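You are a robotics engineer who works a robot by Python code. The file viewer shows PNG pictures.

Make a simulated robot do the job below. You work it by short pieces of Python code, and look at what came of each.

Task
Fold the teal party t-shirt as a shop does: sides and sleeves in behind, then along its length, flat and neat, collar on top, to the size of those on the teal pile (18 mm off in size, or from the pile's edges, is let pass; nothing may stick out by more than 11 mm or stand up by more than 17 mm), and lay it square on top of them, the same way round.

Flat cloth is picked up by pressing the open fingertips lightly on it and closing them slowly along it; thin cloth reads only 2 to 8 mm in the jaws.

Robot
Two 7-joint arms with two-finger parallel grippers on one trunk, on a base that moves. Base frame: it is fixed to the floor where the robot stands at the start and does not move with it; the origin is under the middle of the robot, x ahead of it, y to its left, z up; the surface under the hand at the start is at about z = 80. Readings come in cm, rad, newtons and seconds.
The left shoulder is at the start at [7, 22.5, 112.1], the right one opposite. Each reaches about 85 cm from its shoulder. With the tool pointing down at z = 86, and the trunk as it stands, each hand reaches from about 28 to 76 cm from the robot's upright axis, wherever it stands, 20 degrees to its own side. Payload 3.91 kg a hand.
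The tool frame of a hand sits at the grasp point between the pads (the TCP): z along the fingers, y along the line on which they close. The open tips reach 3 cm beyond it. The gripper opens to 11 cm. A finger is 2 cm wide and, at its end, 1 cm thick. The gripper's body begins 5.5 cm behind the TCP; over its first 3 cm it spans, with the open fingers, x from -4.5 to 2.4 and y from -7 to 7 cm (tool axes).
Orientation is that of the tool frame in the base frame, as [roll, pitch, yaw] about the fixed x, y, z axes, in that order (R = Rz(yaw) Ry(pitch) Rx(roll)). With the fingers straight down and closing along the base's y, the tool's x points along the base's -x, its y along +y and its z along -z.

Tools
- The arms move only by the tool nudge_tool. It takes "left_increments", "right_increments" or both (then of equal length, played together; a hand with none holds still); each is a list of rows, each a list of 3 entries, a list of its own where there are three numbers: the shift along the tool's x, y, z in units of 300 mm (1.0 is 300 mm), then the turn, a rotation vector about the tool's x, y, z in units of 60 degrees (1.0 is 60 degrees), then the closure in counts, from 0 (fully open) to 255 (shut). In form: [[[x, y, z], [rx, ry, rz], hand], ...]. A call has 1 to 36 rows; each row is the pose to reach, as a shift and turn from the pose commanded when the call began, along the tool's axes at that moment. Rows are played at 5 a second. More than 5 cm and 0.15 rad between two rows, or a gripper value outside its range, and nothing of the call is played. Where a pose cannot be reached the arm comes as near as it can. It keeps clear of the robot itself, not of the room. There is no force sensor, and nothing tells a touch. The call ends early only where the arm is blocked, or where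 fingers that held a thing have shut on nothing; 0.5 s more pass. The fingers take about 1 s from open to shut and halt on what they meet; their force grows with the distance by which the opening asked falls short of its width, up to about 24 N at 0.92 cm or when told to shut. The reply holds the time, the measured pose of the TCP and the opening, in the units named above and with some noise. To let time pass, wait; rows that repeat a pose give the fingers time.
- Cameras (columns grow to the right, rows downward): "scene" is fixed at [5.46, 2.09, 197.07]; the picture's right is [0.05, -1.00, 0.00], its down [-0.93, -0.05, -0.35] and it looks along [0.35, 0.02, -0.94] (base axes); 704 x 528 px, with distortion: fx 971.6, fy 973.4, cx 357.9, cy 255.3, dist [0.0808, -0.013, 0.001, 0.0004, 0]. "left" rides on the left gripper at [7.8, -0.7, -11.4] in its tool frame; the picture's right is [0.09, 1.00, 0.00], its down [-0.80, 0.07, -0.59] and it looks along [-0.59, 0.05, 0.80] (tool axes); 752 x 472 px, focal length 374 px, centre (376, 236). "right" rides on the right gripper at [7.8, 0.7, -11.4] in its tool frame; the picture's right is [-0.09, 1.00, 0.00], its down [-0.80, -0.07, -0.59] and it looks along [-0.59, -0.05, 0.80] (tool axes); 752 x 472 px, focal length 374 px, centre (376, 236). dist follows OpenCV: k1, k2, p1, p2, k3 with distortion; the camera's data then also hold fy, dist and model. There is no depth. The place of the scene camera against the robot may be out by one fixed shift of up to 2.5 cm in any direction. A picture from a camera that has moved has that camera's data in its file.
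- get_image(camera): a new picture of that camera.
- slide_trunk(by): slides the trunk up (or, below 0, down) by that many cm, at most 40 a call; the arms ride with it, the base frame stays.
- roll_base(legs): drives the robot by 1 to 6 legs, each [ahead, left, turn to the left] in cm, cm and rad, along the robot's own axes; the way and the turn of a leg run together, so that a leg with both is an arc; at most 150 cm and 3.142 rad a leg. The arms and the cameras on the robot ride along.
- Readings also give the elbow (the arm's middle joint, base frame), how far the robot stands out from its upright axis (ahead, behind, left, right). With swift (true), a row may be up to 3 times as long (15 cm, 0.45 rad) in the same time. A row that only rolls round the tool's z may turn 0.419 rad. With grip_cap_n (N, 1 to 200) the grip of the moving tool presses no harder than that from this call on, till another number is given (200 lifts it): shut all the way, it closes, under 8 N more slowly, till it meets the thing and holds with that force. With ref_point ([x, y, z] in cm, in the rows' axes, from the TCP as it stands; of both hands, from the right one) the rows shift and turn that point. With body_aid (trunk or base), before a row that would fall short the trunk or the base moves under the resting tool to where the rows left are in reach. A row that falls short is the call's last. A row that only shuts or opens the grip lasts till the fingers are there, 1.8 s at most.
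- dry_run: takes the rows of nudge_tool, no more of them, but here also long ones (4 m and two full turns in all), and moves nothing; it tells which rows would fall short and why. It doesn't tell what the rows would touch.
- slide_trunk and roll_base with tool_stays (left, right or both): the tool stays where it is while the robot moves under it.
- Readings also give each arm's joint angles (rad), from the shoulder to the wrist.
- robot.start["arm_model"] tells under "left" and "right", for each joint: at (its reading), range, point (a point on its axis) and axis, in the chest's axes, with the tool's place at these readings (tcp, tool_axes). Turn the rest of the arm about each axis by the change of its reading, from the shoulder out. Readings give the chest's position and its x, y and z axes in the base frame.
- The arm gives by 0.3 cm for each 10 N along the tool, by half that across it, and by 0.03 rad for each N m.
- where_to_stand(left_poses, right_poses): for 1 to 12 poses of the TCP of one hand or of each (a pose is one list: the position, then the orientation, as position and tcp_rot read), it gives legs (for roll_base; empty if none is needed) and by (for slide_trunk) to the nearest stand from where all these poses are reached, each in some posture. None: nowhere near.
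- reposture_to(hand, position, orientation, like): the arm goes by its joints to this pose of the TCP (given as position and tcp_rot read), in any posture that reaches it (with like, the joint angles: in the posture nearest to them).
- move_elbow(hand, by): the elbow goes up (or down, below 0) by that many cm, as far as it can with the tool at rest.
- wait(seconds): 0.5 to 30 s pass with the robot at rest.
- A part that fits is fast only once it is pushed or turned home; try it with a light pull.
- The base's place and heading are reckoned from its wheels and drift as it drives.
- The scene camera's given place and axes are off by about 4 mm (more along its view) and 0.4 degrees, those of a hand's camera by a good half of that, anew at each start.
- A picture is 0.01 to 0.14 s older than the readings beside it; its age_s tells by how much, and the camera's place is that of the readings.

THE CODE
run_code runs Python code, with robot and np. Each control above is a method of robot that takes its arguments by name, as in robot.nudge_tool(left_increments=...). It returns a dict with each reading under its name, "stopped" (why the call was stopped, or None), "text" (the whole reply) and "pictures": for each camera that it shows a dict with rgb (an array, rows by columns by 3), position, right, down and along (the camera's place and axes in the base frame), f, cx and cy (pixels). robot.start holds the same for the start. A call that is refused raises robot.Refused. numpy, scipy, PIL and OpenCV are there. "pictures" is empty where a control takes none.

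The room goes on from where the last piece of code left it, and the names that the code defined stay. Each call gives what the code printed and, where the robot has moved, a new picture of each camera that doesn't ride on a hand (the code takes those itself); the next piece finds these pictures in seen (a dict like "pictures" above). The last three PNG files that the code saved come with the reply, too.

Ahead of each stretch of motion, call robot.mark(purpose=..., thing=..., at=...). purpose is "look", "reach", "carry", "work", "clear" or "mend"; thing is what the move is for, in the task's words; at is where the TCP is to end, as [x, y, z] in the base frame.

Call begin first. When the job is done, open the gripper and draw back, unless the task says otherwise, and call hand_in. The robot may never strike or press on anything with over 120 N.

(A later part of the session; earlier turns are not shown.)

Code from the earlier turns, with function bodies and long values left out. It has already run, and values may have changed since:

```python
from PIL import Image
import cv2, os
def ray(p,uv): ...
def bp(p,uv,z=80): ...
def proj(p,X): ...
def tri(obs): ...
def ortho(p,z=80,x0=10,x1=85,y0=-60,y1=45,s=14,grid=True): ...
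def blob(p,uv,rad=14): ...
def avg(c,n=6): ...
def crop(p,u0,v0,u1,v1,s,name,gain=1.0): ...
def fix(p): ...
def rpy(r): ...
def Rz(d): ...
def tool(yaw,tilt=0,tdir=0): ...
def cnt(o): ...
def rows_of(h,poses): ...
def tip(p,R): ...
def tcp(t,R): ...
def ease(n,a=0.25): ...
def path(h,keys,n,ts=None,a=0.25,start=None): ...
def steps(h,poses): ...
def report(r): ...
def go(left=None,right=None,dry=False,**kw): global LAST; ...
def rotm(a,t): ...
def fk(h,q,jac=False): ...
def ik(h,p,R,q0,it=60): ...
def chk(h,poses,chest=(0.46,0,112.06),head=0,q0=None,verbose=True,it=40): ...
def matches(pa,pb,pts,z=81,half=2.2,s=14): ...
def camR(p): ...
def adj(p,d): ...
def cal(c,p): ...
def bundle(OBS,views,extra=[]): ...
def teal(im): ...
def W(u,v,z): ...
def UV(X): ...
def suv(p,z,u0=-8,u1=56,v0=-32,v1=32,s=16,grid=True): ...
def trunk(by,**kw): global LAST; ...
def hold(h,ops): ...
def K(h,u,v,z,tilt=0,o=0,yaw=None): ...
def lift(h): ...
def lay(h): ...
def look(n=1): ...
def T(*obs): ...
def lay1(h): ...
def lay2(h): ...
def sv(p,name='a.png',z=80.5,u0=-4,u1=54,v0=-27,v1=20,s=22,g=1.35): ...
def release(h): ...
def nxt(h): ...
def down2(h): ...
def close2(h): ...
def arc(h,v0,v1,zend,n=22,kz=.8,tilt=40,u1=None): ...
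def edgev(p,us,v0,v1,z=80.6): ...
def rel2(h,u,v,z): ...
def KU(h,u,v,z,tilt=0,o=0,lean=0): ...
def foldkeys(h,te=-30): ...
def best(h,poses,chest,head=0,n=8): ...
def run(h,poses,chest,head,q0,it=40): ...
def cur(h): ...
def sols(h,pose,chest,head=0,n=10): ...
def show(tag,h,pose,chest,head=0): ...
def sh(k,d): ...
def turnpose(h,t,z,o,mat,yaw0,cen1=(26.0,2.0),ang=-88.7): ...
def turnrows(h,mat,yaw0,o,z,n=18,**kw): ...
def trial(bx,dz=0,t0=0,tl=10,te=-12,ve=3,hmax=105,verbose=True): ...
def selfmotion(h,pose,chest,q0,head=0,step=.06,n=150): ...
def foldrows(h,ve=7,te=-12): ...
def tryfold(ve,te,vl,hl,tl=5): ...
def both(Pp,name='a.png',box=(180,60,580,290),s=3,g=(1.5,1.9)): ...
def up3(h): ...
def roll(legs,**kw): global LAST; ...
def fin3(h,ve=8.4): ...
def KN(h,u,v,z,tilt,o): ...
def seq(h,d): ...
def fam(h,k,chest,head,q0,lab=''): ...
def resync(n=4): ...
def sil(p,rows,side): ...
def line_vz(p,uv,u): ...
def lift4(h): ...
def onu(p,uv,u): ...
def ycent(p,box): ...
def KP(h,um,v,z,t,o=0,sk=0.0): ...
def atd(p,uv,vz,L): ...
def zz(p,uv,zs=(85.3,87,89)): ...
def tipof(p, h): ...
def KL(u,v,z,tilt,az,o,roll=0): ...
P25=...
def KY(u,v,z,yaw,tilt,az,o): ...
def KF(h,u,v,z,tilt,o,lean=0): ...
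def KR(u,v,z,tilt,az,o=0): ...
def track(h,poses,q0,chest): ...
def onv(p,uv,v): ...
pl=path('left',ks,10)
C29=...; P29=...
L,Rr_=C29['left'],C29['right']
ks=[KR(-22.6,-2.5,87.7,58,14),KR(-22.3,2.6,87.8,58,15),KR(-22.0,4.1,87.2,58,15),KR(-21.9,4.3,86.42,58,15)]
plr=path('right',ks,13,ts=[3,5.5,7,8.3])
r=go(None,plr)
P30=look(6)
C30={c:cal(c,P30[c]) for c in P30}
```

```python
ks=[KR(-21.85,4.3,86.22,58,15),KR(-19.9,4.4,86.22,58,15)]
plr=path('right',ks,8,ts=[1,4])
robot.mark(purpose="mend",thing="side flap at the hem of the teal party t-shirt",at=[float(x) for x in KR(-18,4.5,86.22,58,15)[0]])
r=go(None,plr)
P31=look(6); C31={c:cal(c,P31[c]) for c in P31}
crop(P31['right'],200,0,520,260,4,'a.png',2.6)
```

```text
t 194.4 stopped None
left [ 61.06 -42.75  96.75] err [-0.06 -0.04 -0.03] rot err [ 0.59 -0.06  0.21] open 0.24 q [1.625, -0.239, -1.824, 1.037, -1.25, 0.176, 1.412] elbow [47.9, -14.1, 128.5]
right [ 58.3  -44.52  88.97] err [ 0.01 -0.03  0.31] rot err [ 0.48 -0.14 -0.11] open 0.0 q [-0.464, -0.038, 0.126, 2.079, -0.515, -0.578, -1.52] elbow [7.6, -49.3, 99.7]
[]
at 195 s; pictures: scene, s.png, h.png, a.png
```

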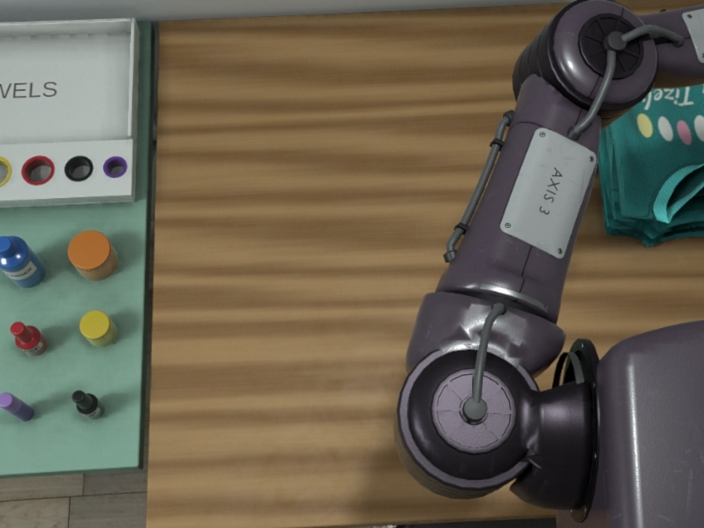

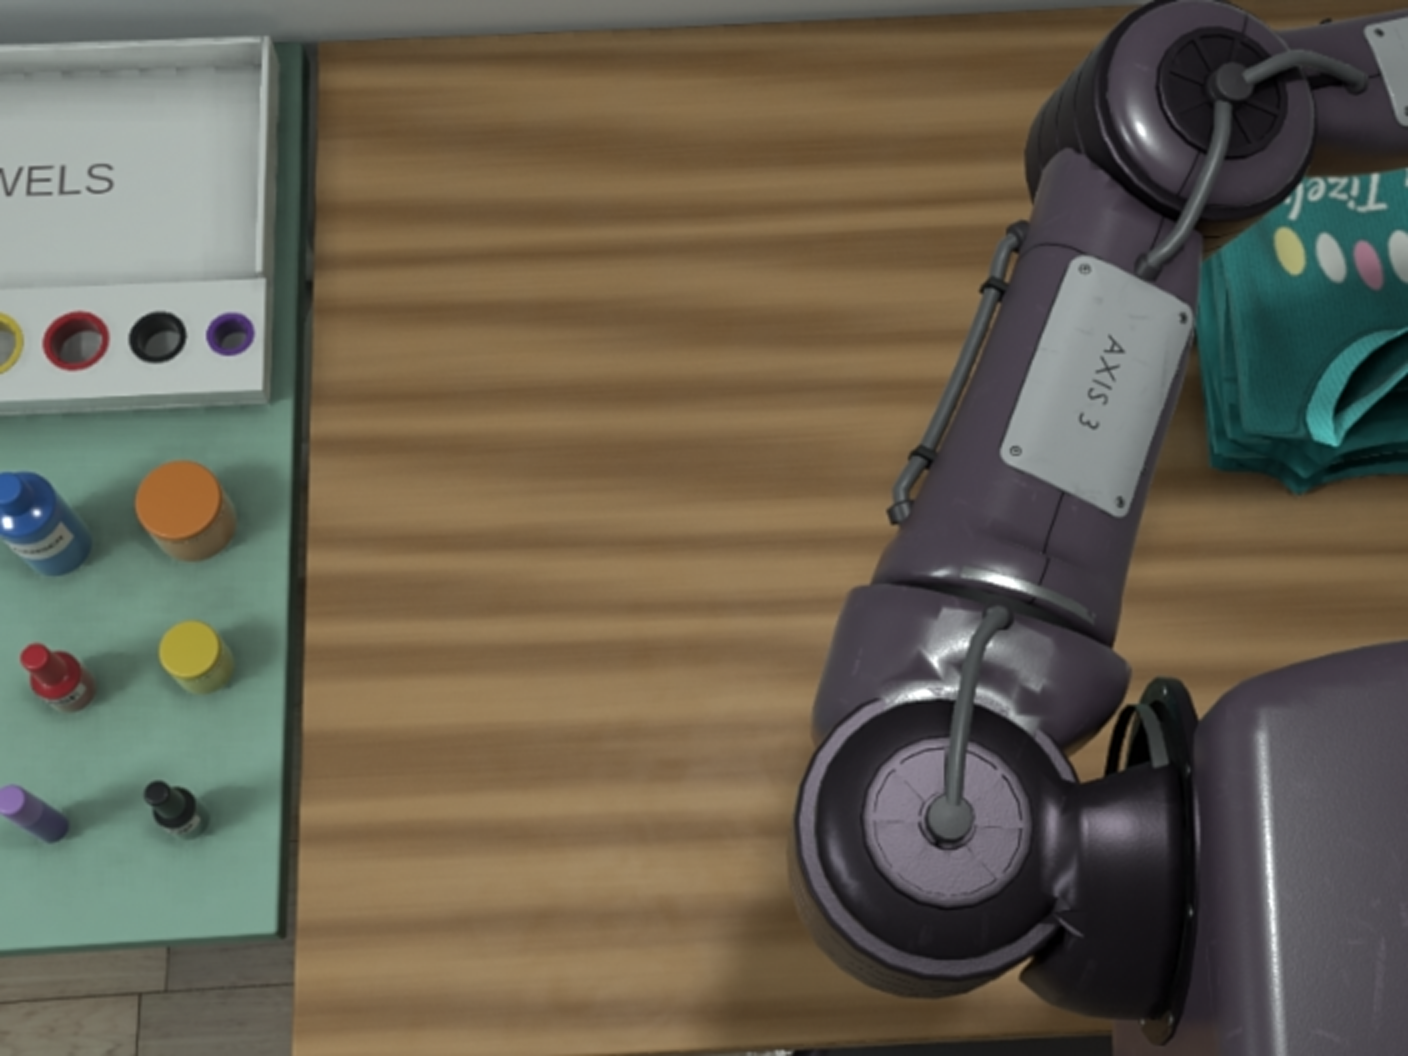

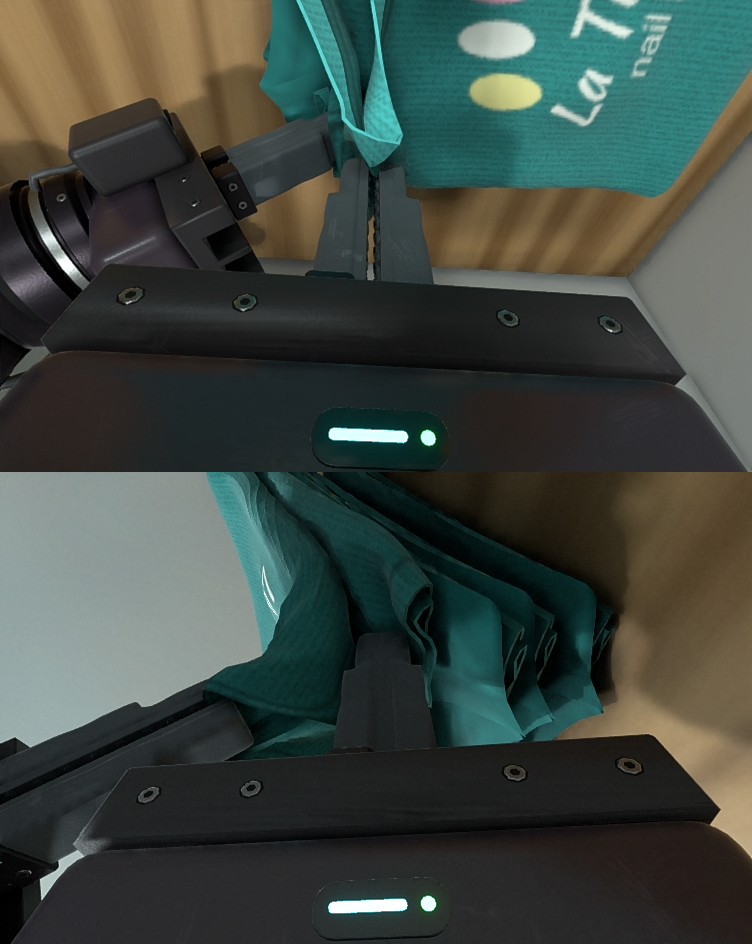

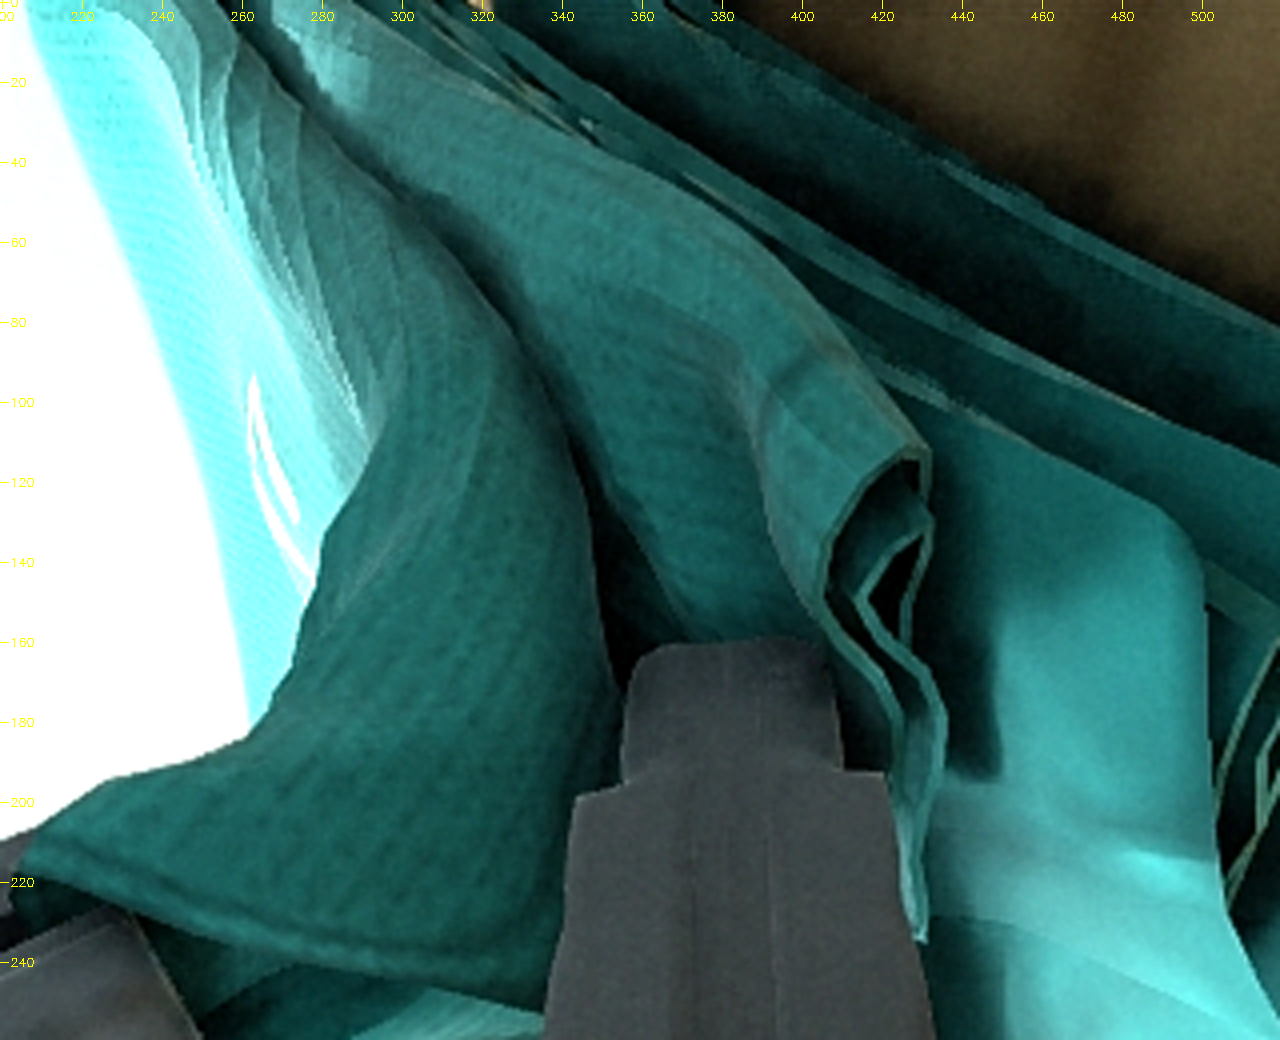

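```python
L,Rr_=C31['left'],C31['right']
print(UV(Rr_['position']),Rr_['position'][2])
for uv in ((430,112),(405,147),(428,155),(431,131),(435,182),(430,234)): print(uv,[onv(Rr_,uv,v) for v in (2.2,2.8,3.4)])
for uv in ((410,85),(380,52),(340,33),(300,8)): print(uv,zz(Rr_,uv,(86.2,86.8)))
print('before');
for uv in ((437,102),(390,72),(350,61),(320,50)): print(uv,zz(C30['right'],uv,(86.2,86.8)))
crop(P31['left'],250,20,430,200,6,'b.png',2.2)
crop(P31['right'],370,80,480,260,6,'a.png',3.2)
ims=[cv2.resize(np.clip(Pp['scene']['rgb'][150:260,590:704].astype(float)*1.7,0,255).astype(np.uint8),None,fx=5,fy=5,interpolation=cv2.INTER_CUBIC) for Pp in (P25,P30,P31)]
Image.fromarray(np.hstack(ims)).save('c.png')
```

```text
[[-30.35  -5.11]] 94.62912193761545
(430, 112) [array([-24.56,   2.2 ,  87.95]), array([-24.08,   2.8 ,  87.41]), array([-23.6 ,   3.4 ,  86.86])]
(405, 147) [array([-23.61,   2.2 ,  88.72]), array([-23.06,   2.8 ,  88.24]), array([-22.5 ,   3.4 ,  87.75])]
(428, 155) [array([-22.95,   2.2 ,  87.73]), array([-22.35,   2.8 ,  87.17]), array([-21.74,   3.4 ,  86.6 ])]
(431, 131) [array([-23.87,   2.2 ,  87.79]), array([-23.34,   2.8 ,  87.23]), array([-22.8 ,   3.4 ,  86.66])]
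(435, 182) [array([-21.56,   2.2 ,  87.17]), array([-20.84,   2.8 ,  86.55]), array([-20.12,   3.4 ,  85.94])]
(430, 234) [array([-18.53,   2.2 ,  86.82]), array([-17.56,   2.8 ,  86.18]), array([-16.59,   3.4 ,  85.54])]
(410, 85) [array([-23.4,   5.5,  86.2]), array([-23.9,   4.7,  86.8])]
(380, 52) [array([-23.8,   7.6,  86.2]), array([-24.3,   6.7,  86.8])]
(340, 33) [array([-23.4,  11. ,  86.2]), array([-23.9,   9.8,  86.8])]
(300, 8) [array([-23.1,  15.4,  86.2]), array([-23.6,  13.9,  86.8])]
before
(437, 102) [array([-25.4,   3.8,  86.2]), array([-25.9,   3.2,  86.8])]
(390, 72) [array([-25.2,   6.8,  86.2]), array([-25.7,   5.9,  86.8])]
(350, 61) [array([-24.3,  10. ,  86.2]), array([-24.9,   9. ,  86.8])]
(320, 50) [array([-23.6,  13.2,  86.2]), array([-24.2,  11.9,  86.8])]
at 195 s; pictures: b.png, a.png, c.png
```

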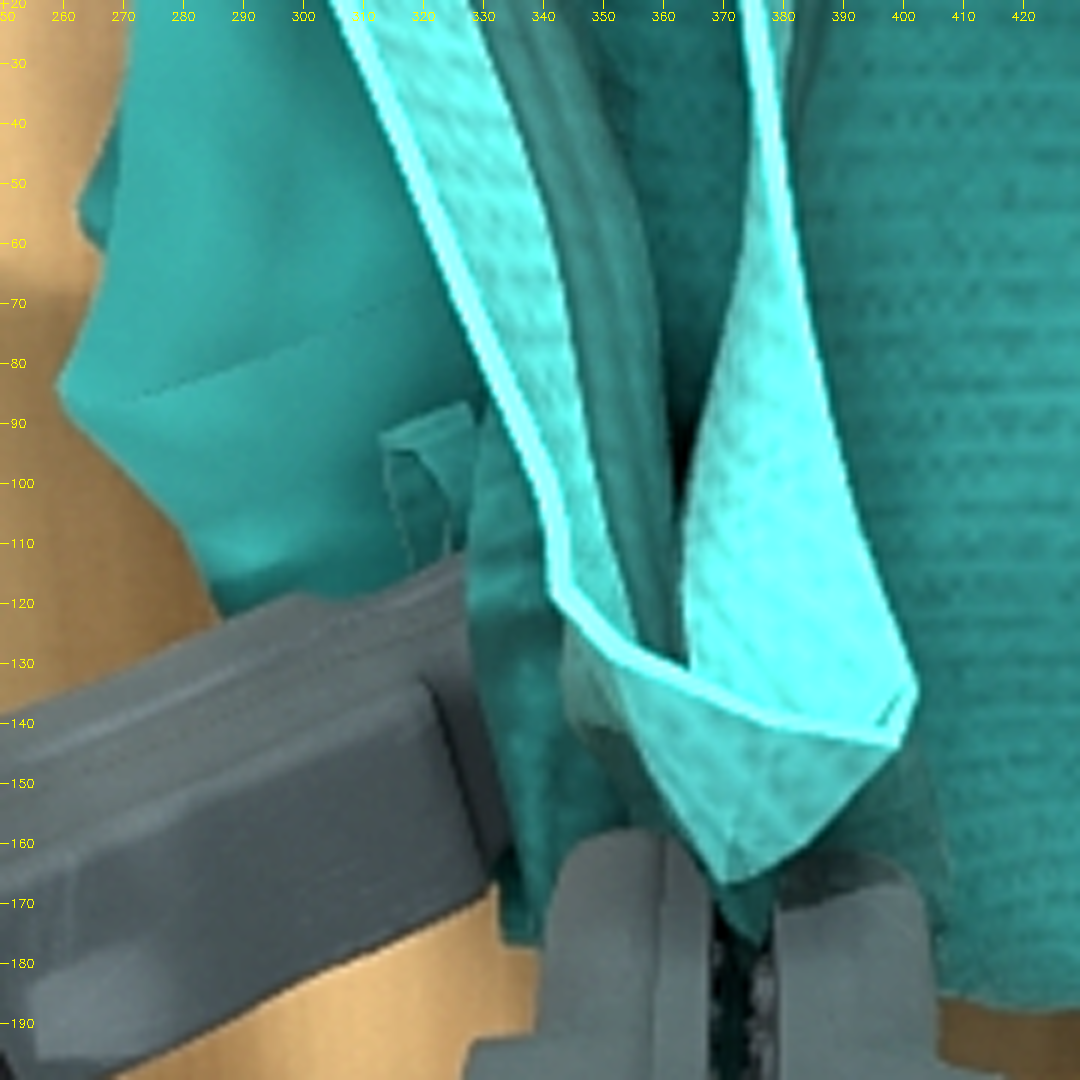

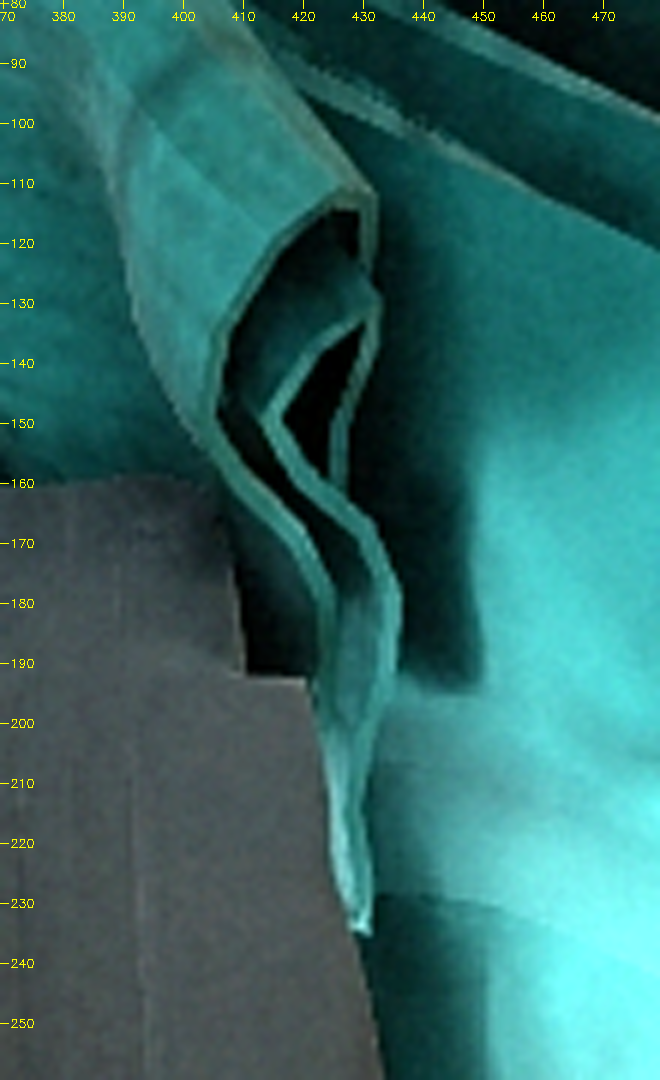

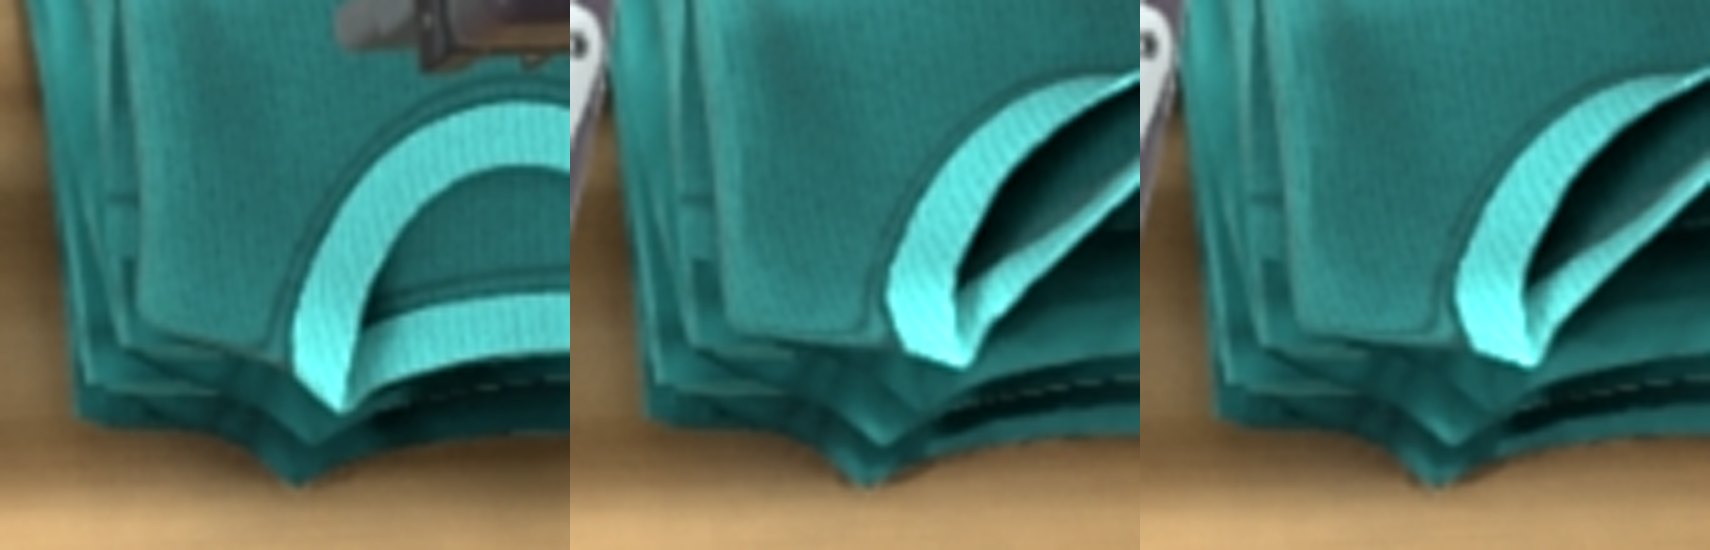

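```python
ks=[KR(-17.6,4.55,86.24,58,15)]
plr=path('right',ks,8)
r=go(None,plr,dry=True)
if 'every row' in r['text']:
    r=go(None,plr)
    P32=look(6); C32={c:cal(c,P32[c]) for c in P32}
    crop(P32['right'],200,0,520,260,4,'a.png',2.6)
```

```text
right max step [0.36 0.  ]
every row is in reach
t 196.5 stopped None
left [ 61.05 -42.78  96.76] err [-0.07 -0.07 -0.02] rot err [ 0.59 -0.06  0.21] open 0.24 q [1.625, -0.239, -1.824, 1.037, -1.25, 0.176, 1.412] elbow [47.9, -14.2, 128.5]
right [ 58.14 -42.23  88.97] err [-0.07 -0.04  0.29] rot err [ 0.48 -0.14 -0.11] open 0.0 q [-0.48, -0.066, 0.051, 2.084, -0.426, -0.593, -1.588] elbow [7.2, -48.3, 99.9]
[]
at 197 s; pictures: scene, s.png, h.png, a.png
```

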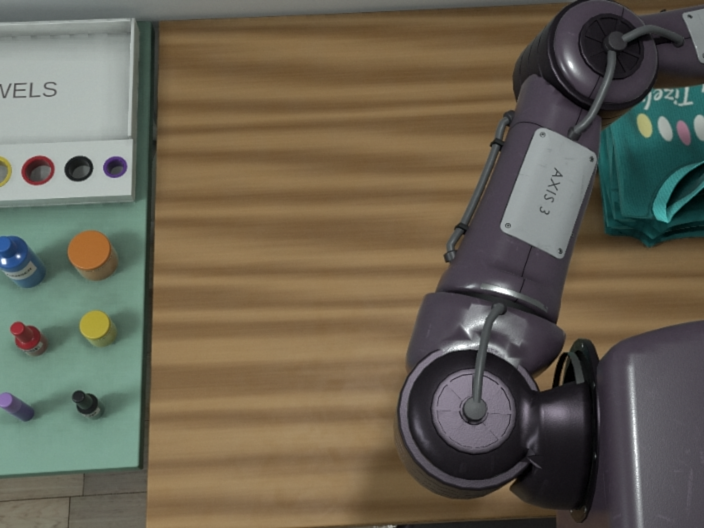

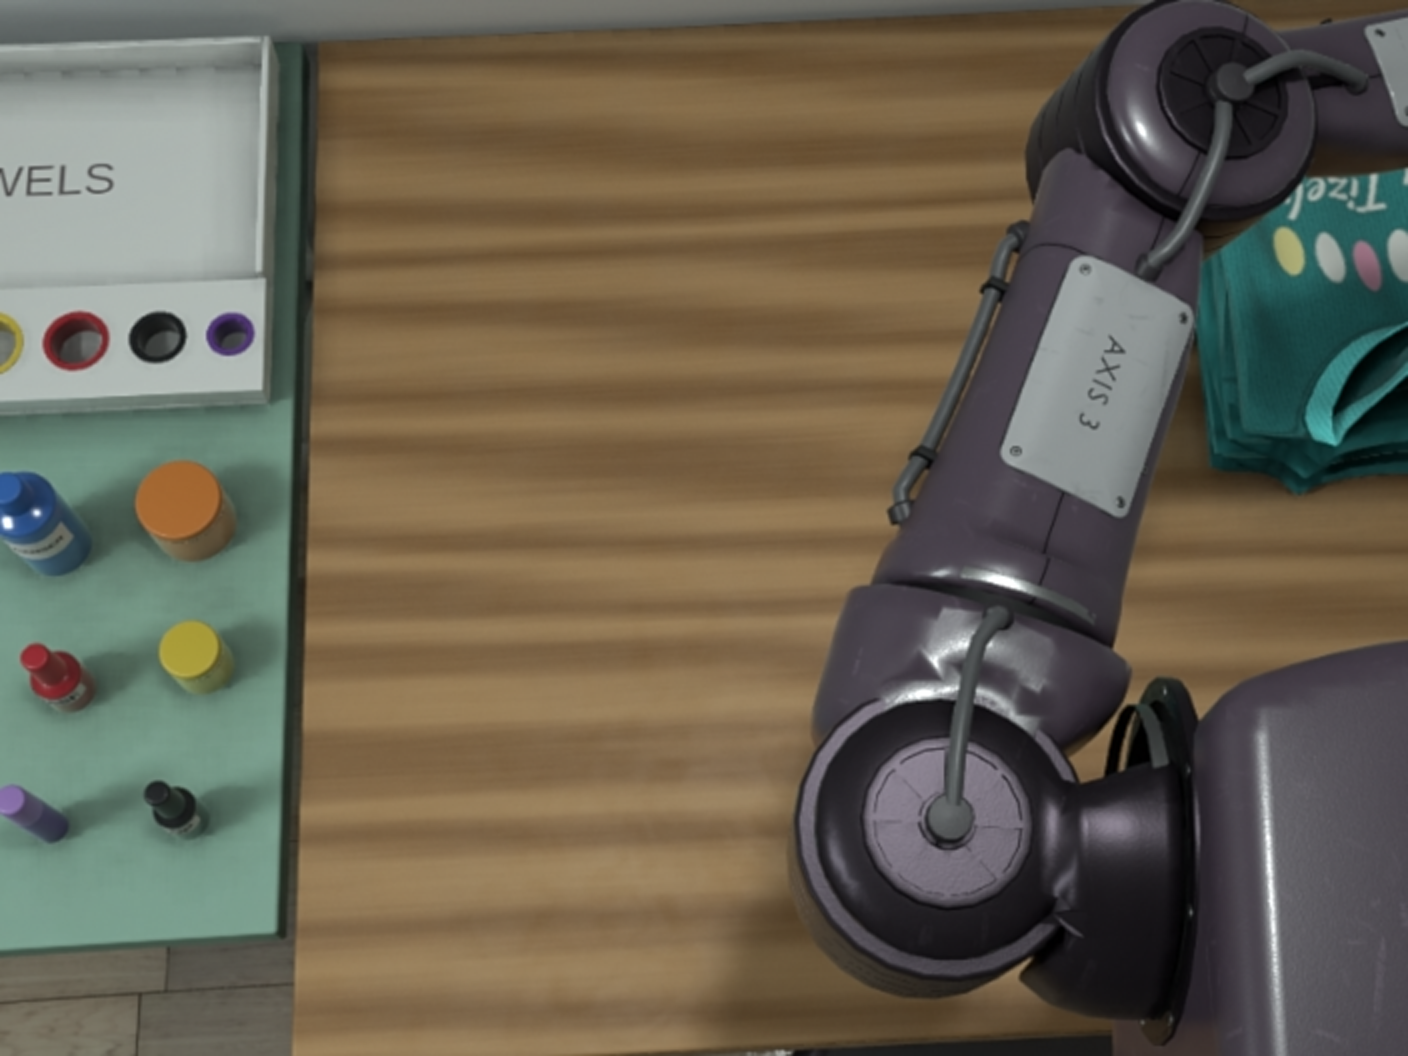

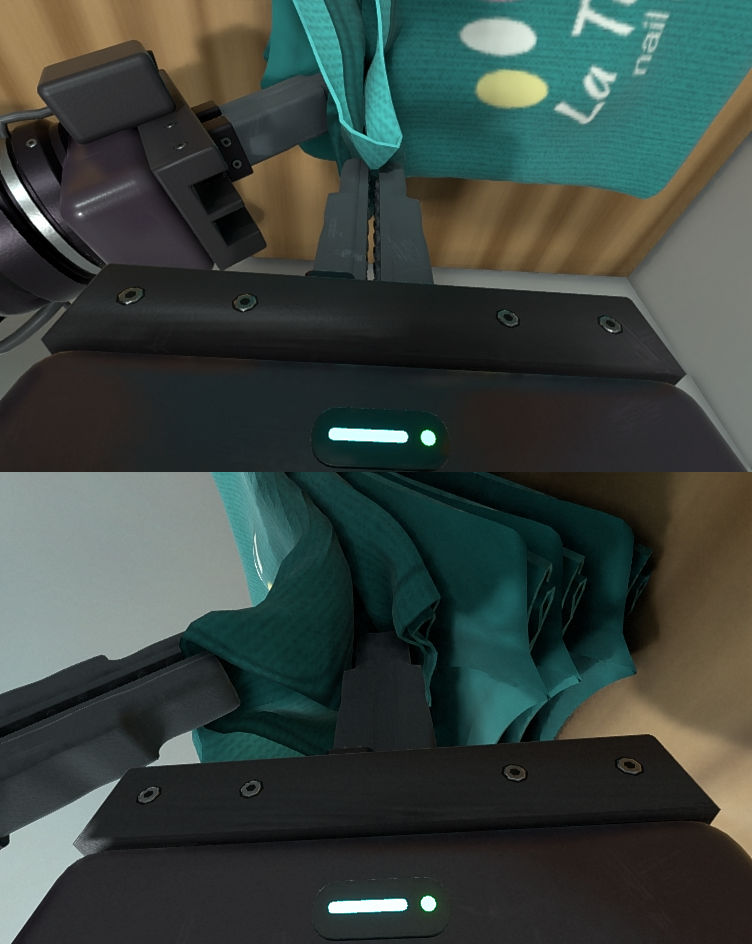

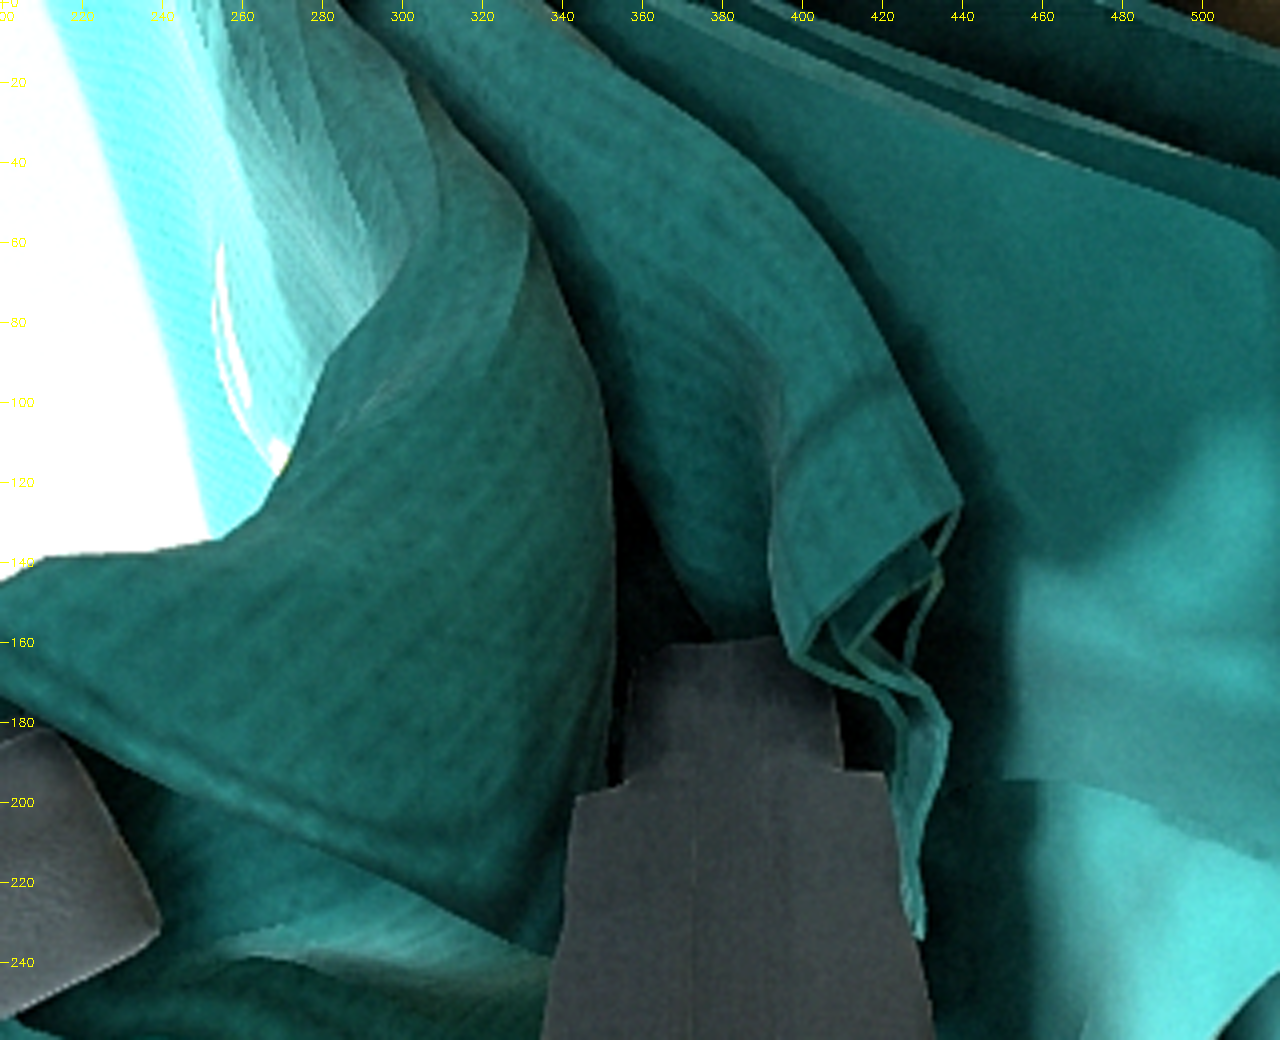

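```python
ims=[cv2.resize(np.clip(Pp['scene']['rgb'][100:260,590:704].astype(float)*2.1,0,255).astype(np.uint8),None,fx=4,fy=4,interpolation=cv2.INTER_CUBIC) for Pp in (P30,P31,P32)]
Image.fromarray(np.hstack(ims)).save('c.png')
crop(P32['right'],180,100,480,290,4,'a.png',3.6)
crop(P32['left'],250,0,450,200,5,'b.png',2.0)
Rr_=C32['right']
for uv in ((439,124),(398,163),(426,166),(436,181),(429,233)): print(uv,[onv(Rr_,uv,v) for v in (2.2,2.8,3.4)])
print('panel edge in P29',[zz(C29['right'],uv,(86.1,86.3)) for uv in ((301,121),(312,170),(320,229))])
print('panel edge in scene',[zz(C30['scene'],uv,(86.1,)) for uv in ((690,208),(702,206))])
```

```text
(439, 124) [array([-21.78,   2.2 ,  87.58]), array([-21.26,   2.8 ,  87.  ]), array([-20.74,   3.4 ,  86.41])]
(398, 163) [array([-20.85,   2.2 ,  88.98]), array([-20.26,   2.8 ,  88.51]), array([-19.66,   3.4 ,  88.04])]
(426, 166) [array([-20.28,   2.2 ,  87.8 ]), array([-19.63,   2.8 ,  87.24]), array([-18.99,   3.4 ,  86.67])]
(436, 181) [array([-19.37,   2.2 ,  87.2 ]), array([-18.65,   2.8 ,  86.59]), array([-17.93,   3.4 ,  85.97])]
(429, 233) [array([-16.44,   2.2 ,  86.97]), array([-15.48,   2.8 ,  86.33]), array([-14.51,   3.4 ,  85.7 ])]
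panel edge in P29 [[array([-19.4,   4.2,  86.1]), array([-19.7,   3.6,  86.3])], [array([-15.9,   3.4,  86.1]), array([-16.3,   2.8,  86.3])], [array([-9.8,  3.3, 86.1]), array([-10.3,   2.8,  86.3])]]
panel edge in scene [[array([-12.3,   0.5,  86.1])], [array([-13.8,   0.7,  86.1])]]
at 197 s; pictures: c.png, a.png, b.png
```

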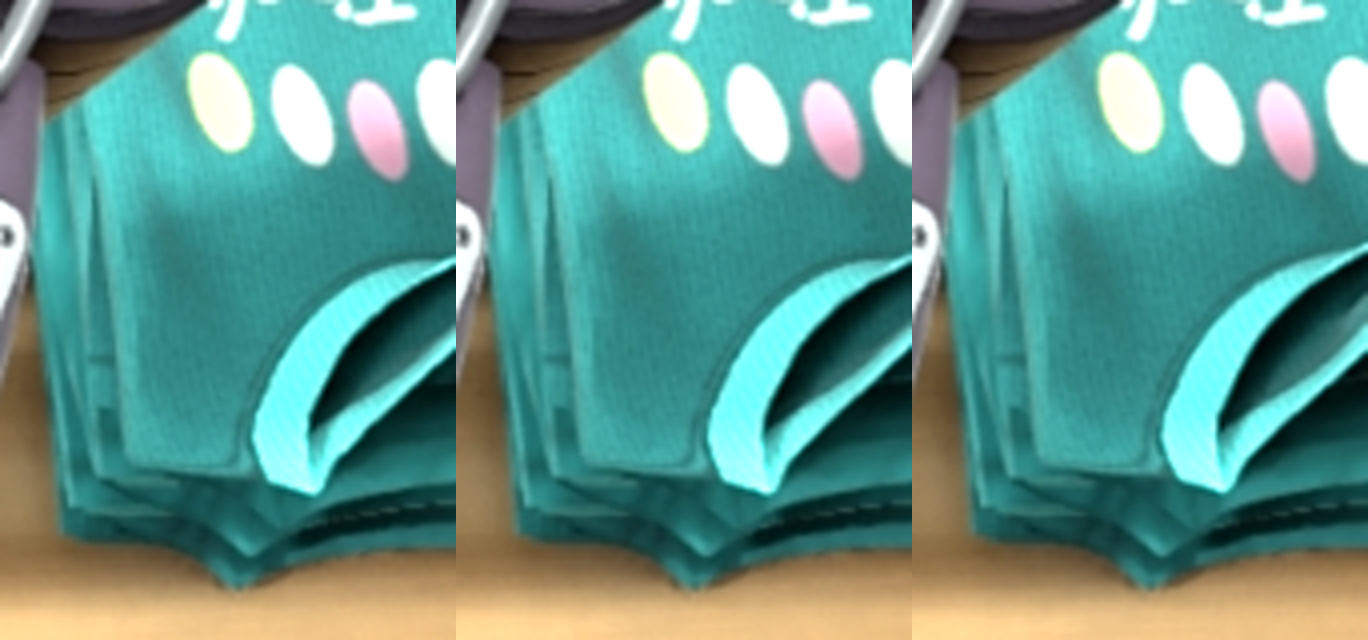

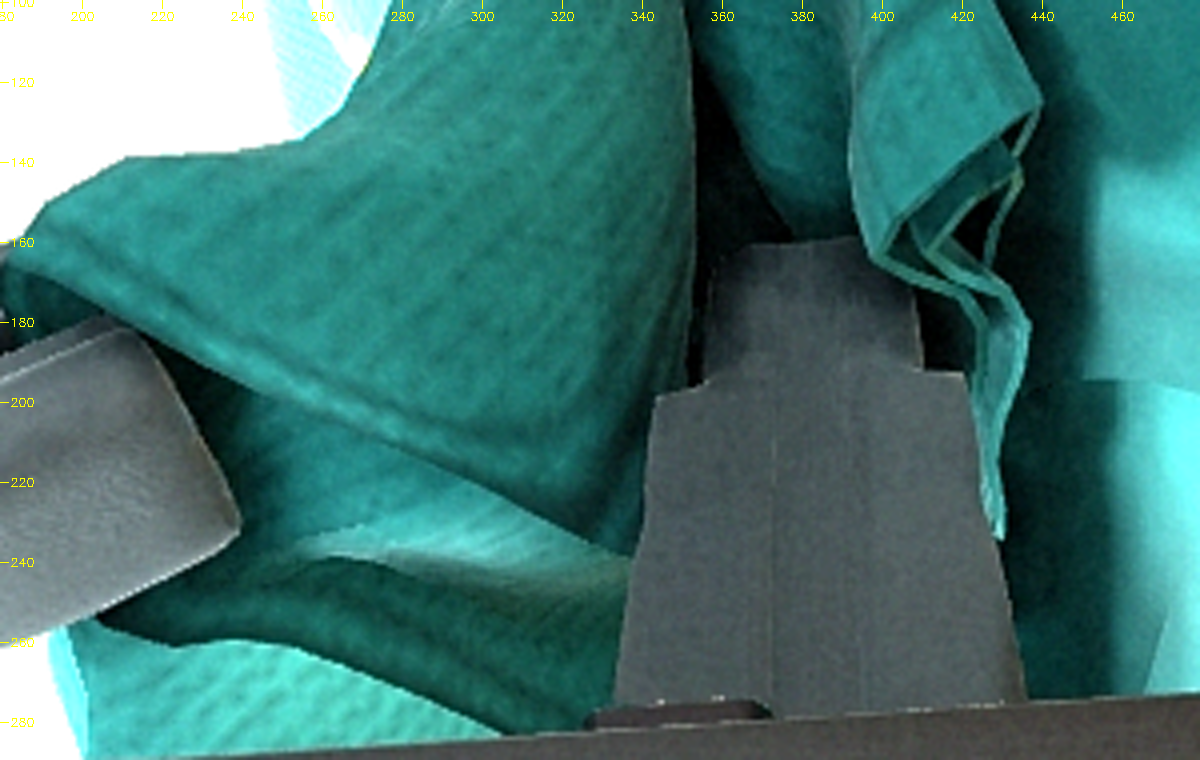

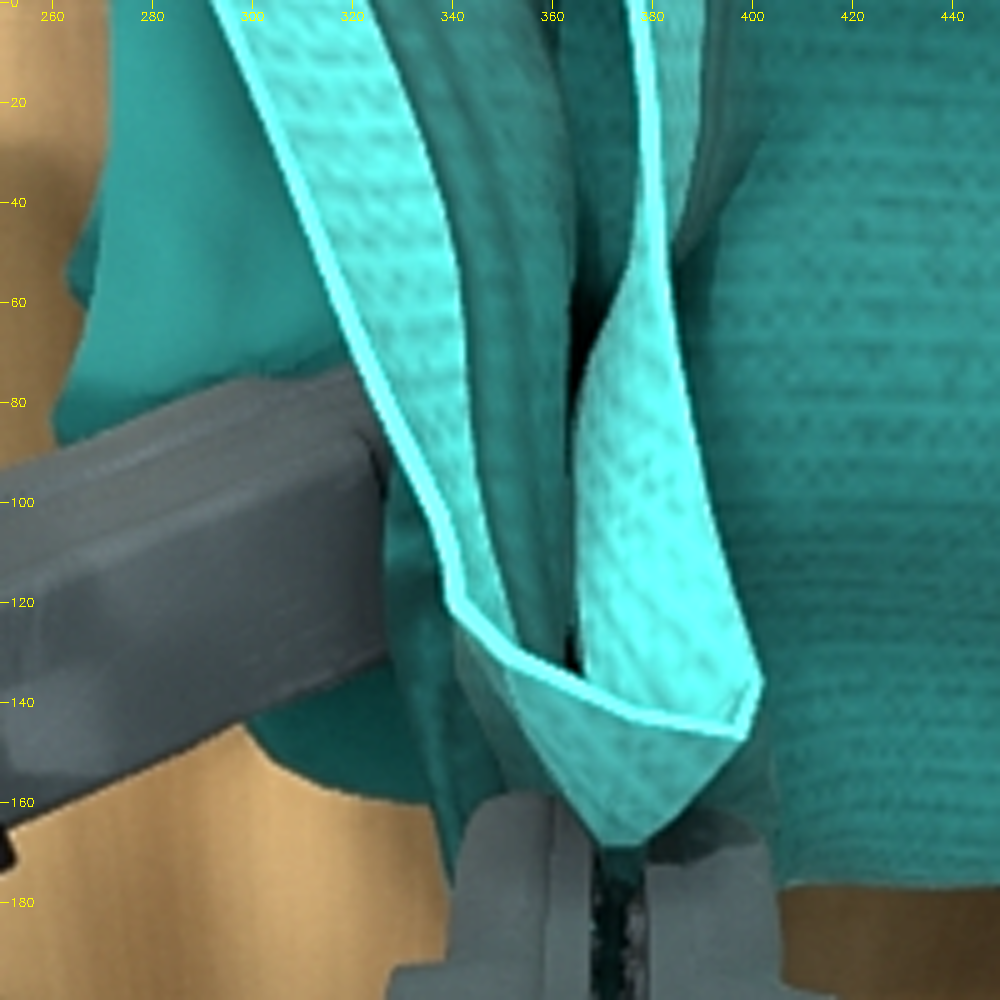

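```python
a=path('right',[KR(-22.0,4.3,86.24,58,15)],9)
b=path('right',[KR(-22.0,4.15,87.0,58,15),KR(-21.7,3.1,87.15,58,15),KR(-21.6,2.95,86.75,58,15)],6,start=a[-1])
plr=a+b
r=go(None,plr,dry=True)
if 'every row' in r['text']:
    robot.mark(purpose="mend",thing="side flap at the hem of the teal party t-shirt",at=[float(x) for x in plr[-1][0]])
    r=go(None,plr)
    P33=look(6); C33={c:cal(c,P33[c]) for c in P33}
    crop(P33['right'],200,20,520,280,4,'a.png',2.8)
```

```text
right max step [0.62 0.  ]
every row is in reach
t 200.0 stopped None
left [ 61.08 -42.77  96.76] err [-0.04 -0.06 -0.02] rot err [ 0.59 -0.06  0.21] open 0.24 q [1.627, -0.239, -1.824, 1.038, -1.25, 0.176, 1.412] elbow [47.9, -14.1, 128.5]
right [ 57.   -46.33  89.37] err [-0.01 -0.    0.18] rot err [0.55 0.01 0.07] open 0.0 q [-0.497, -0.021, 0.194, 2.115, -0.597, -0.557, -1.459] elbow [6.7, -50.0, 100.1]
[]
at 200 s; pictures: scene, s.png, h.png, a.png
```

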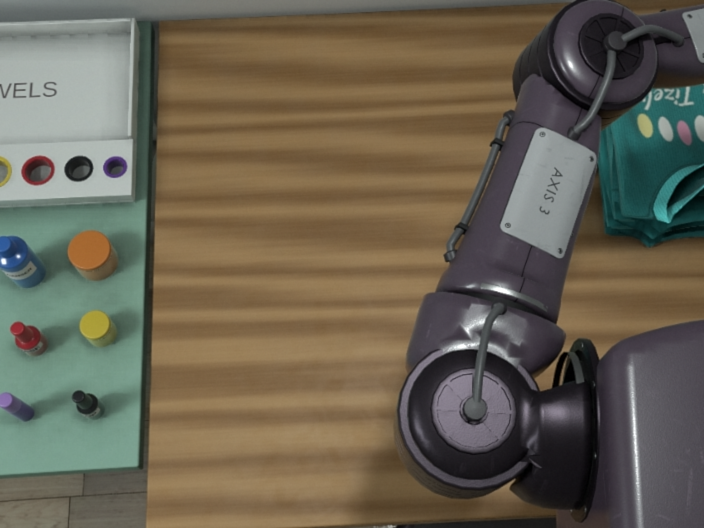

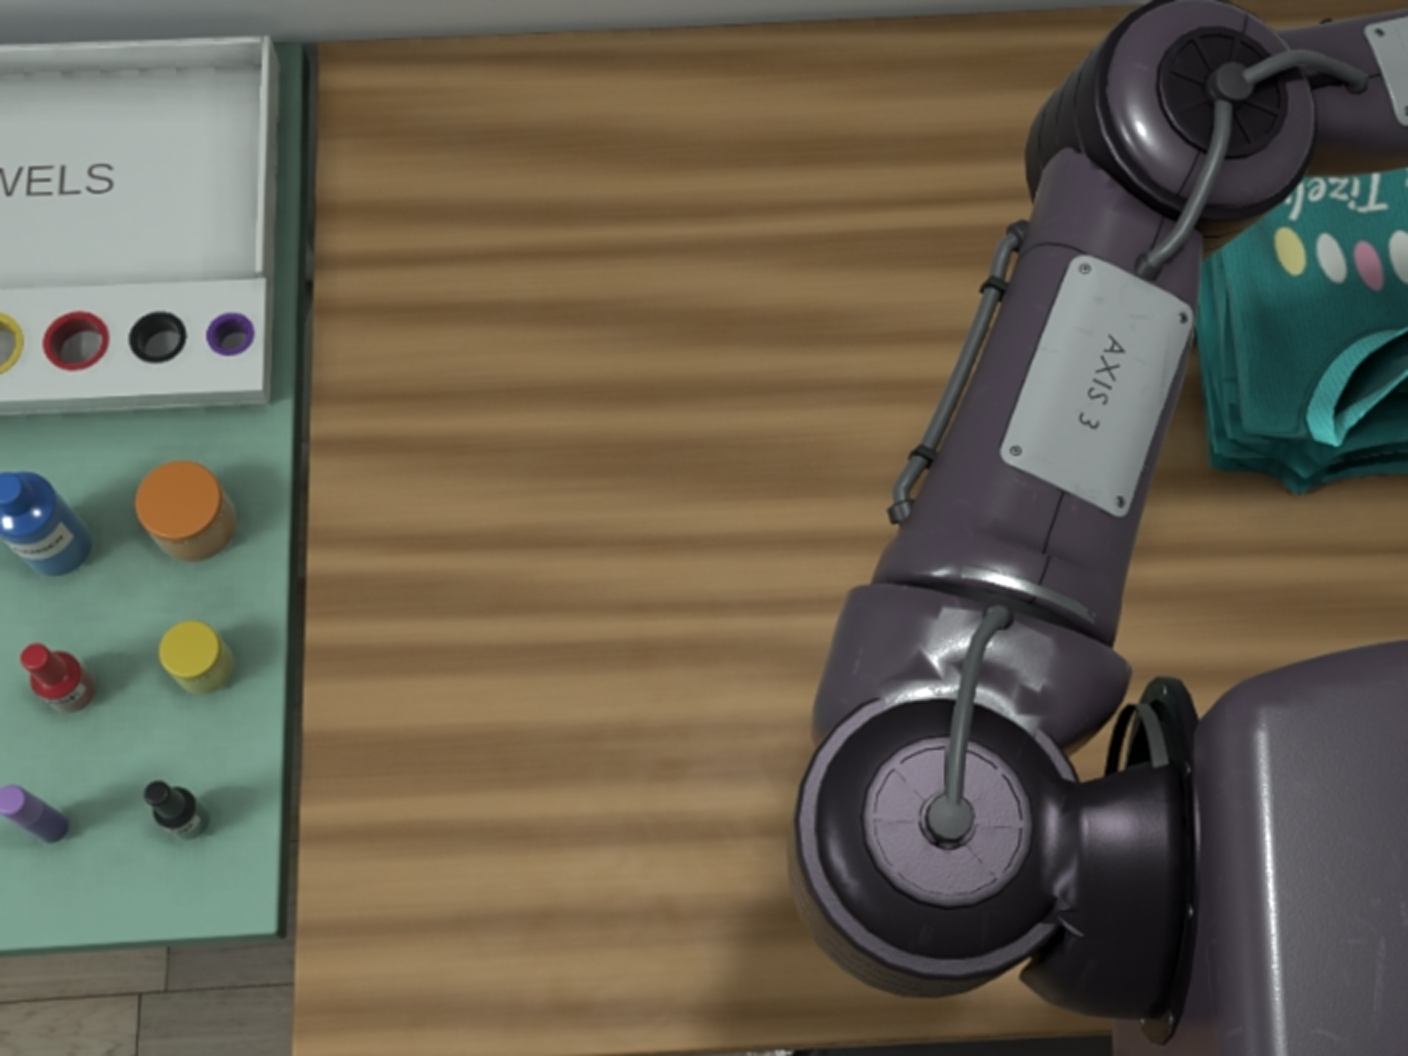

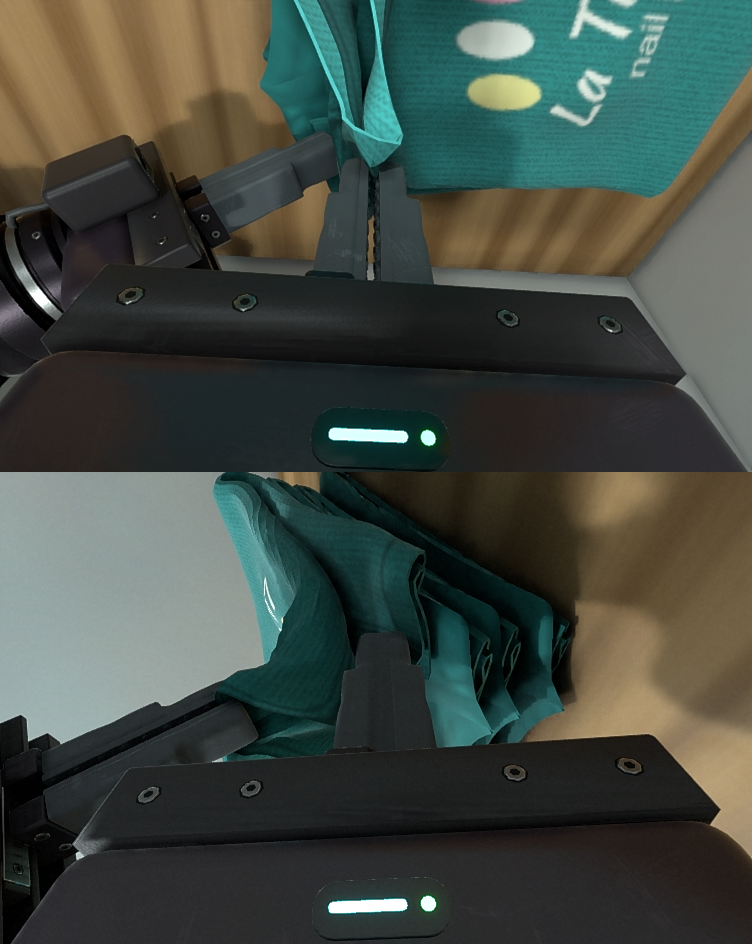

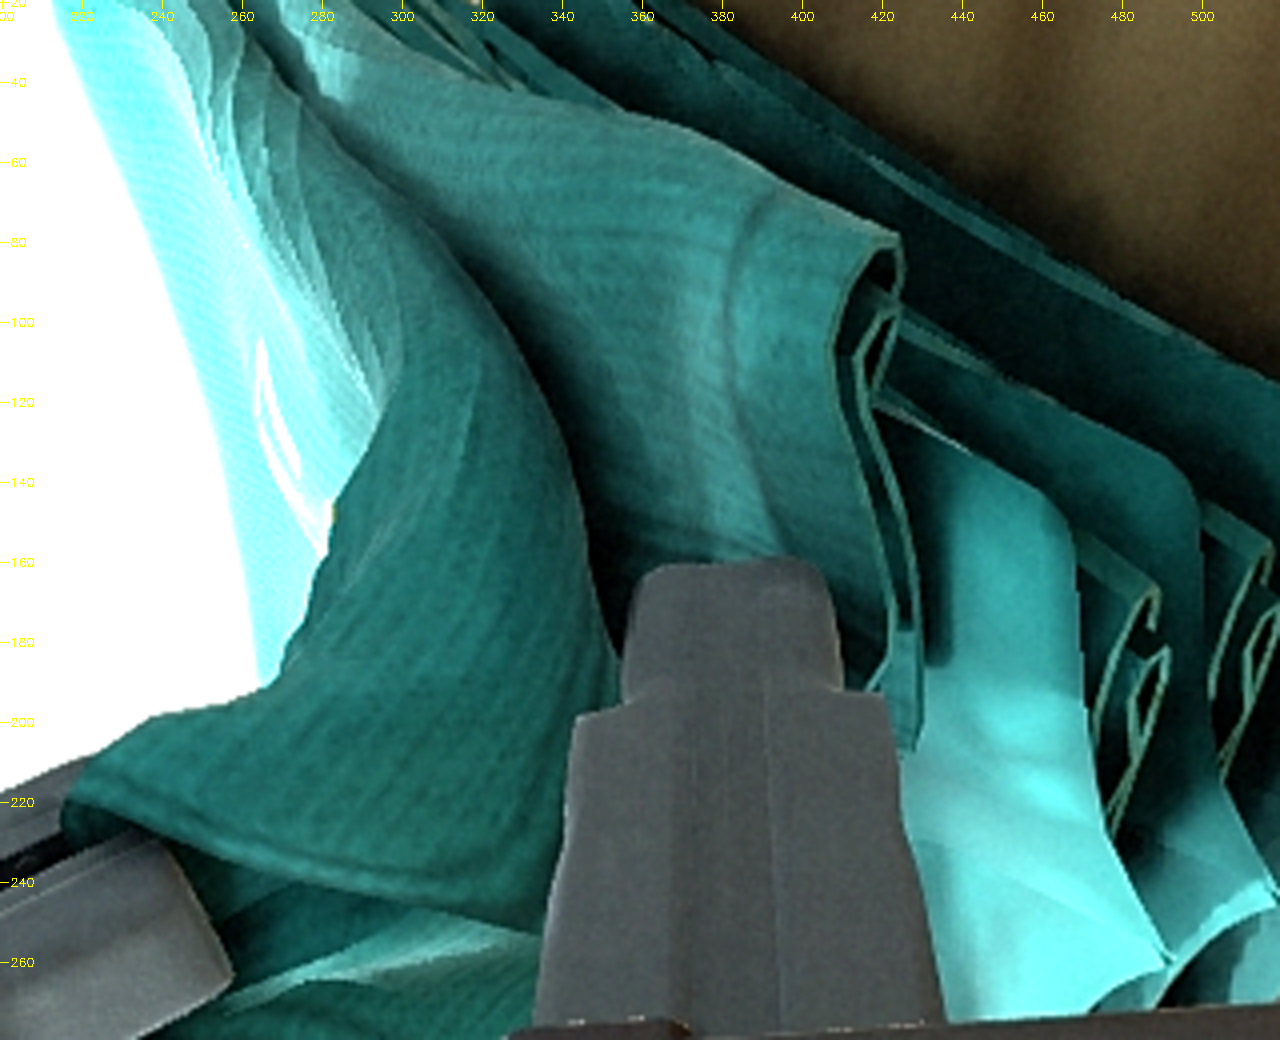

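```python
Rr_=C33['right']
for nm,uv in (('top edge',(421,175)),('top edge',(415,145)),('lower edge',(429,175)),('corner',(427,209)),('loop tip',(423,79)),('inner loop bottom',(418,118))): print(nm,[np.r_[UV(bp(Rr_,uv,z))[0],z].round(2) for z in (86.3,86.6,86.9)])
print(proj(Rr_,[W(-22.57,3.21,86.93),W(-20.63,2.69,86.93),W(-22.6,3.7,86.15),W(-20,3.8,86.15)]))
crop(P33['right'],370,60,470,230,6,'a.png',3.4)
```

```text
top edge [array([-21.43,   2.89,  86.3 ]), array([-21.8 ,   2.56,  86.6 ]), array([-22.16,   2.24,  86.9 ])]
top edge [array([-22.57,   3.56,  86.3 ]), array([-22.9 ,   3.22,  86.6 ]), array([-23.23,   2.87,  86.9 ])]
lower edge [array([-21.79,   2.4 ,  86.3 ]), array([-22.15,   2.09,  86.6 ]), array([-22.5 ,   1.78,  86.9 ])]
corner [array([-20.  ,   2.11,  86.3 ]), array([-20.42,   1.82,  86.6 ]), array([-20.83,   1.52,  86.9 ])]
loop tip [array([-25.43,   3.64,  86.3 ]), array([-25.65,   3.29,  86.6 ]), array([-25.88,   2.94,  86.9 ])]
inner loop bottom [array([-23.83,   3.62,  86.3 ]), array([-24.11,   3.27,  86.6 ]), array([-24.4 ,   2.92,  86.9 ])]
[[407.7  154.12]
 [409.89 196.07]
 [416.07 141.78]
 [408.29 186.14]]
at 200 s; pictures: a.png
```

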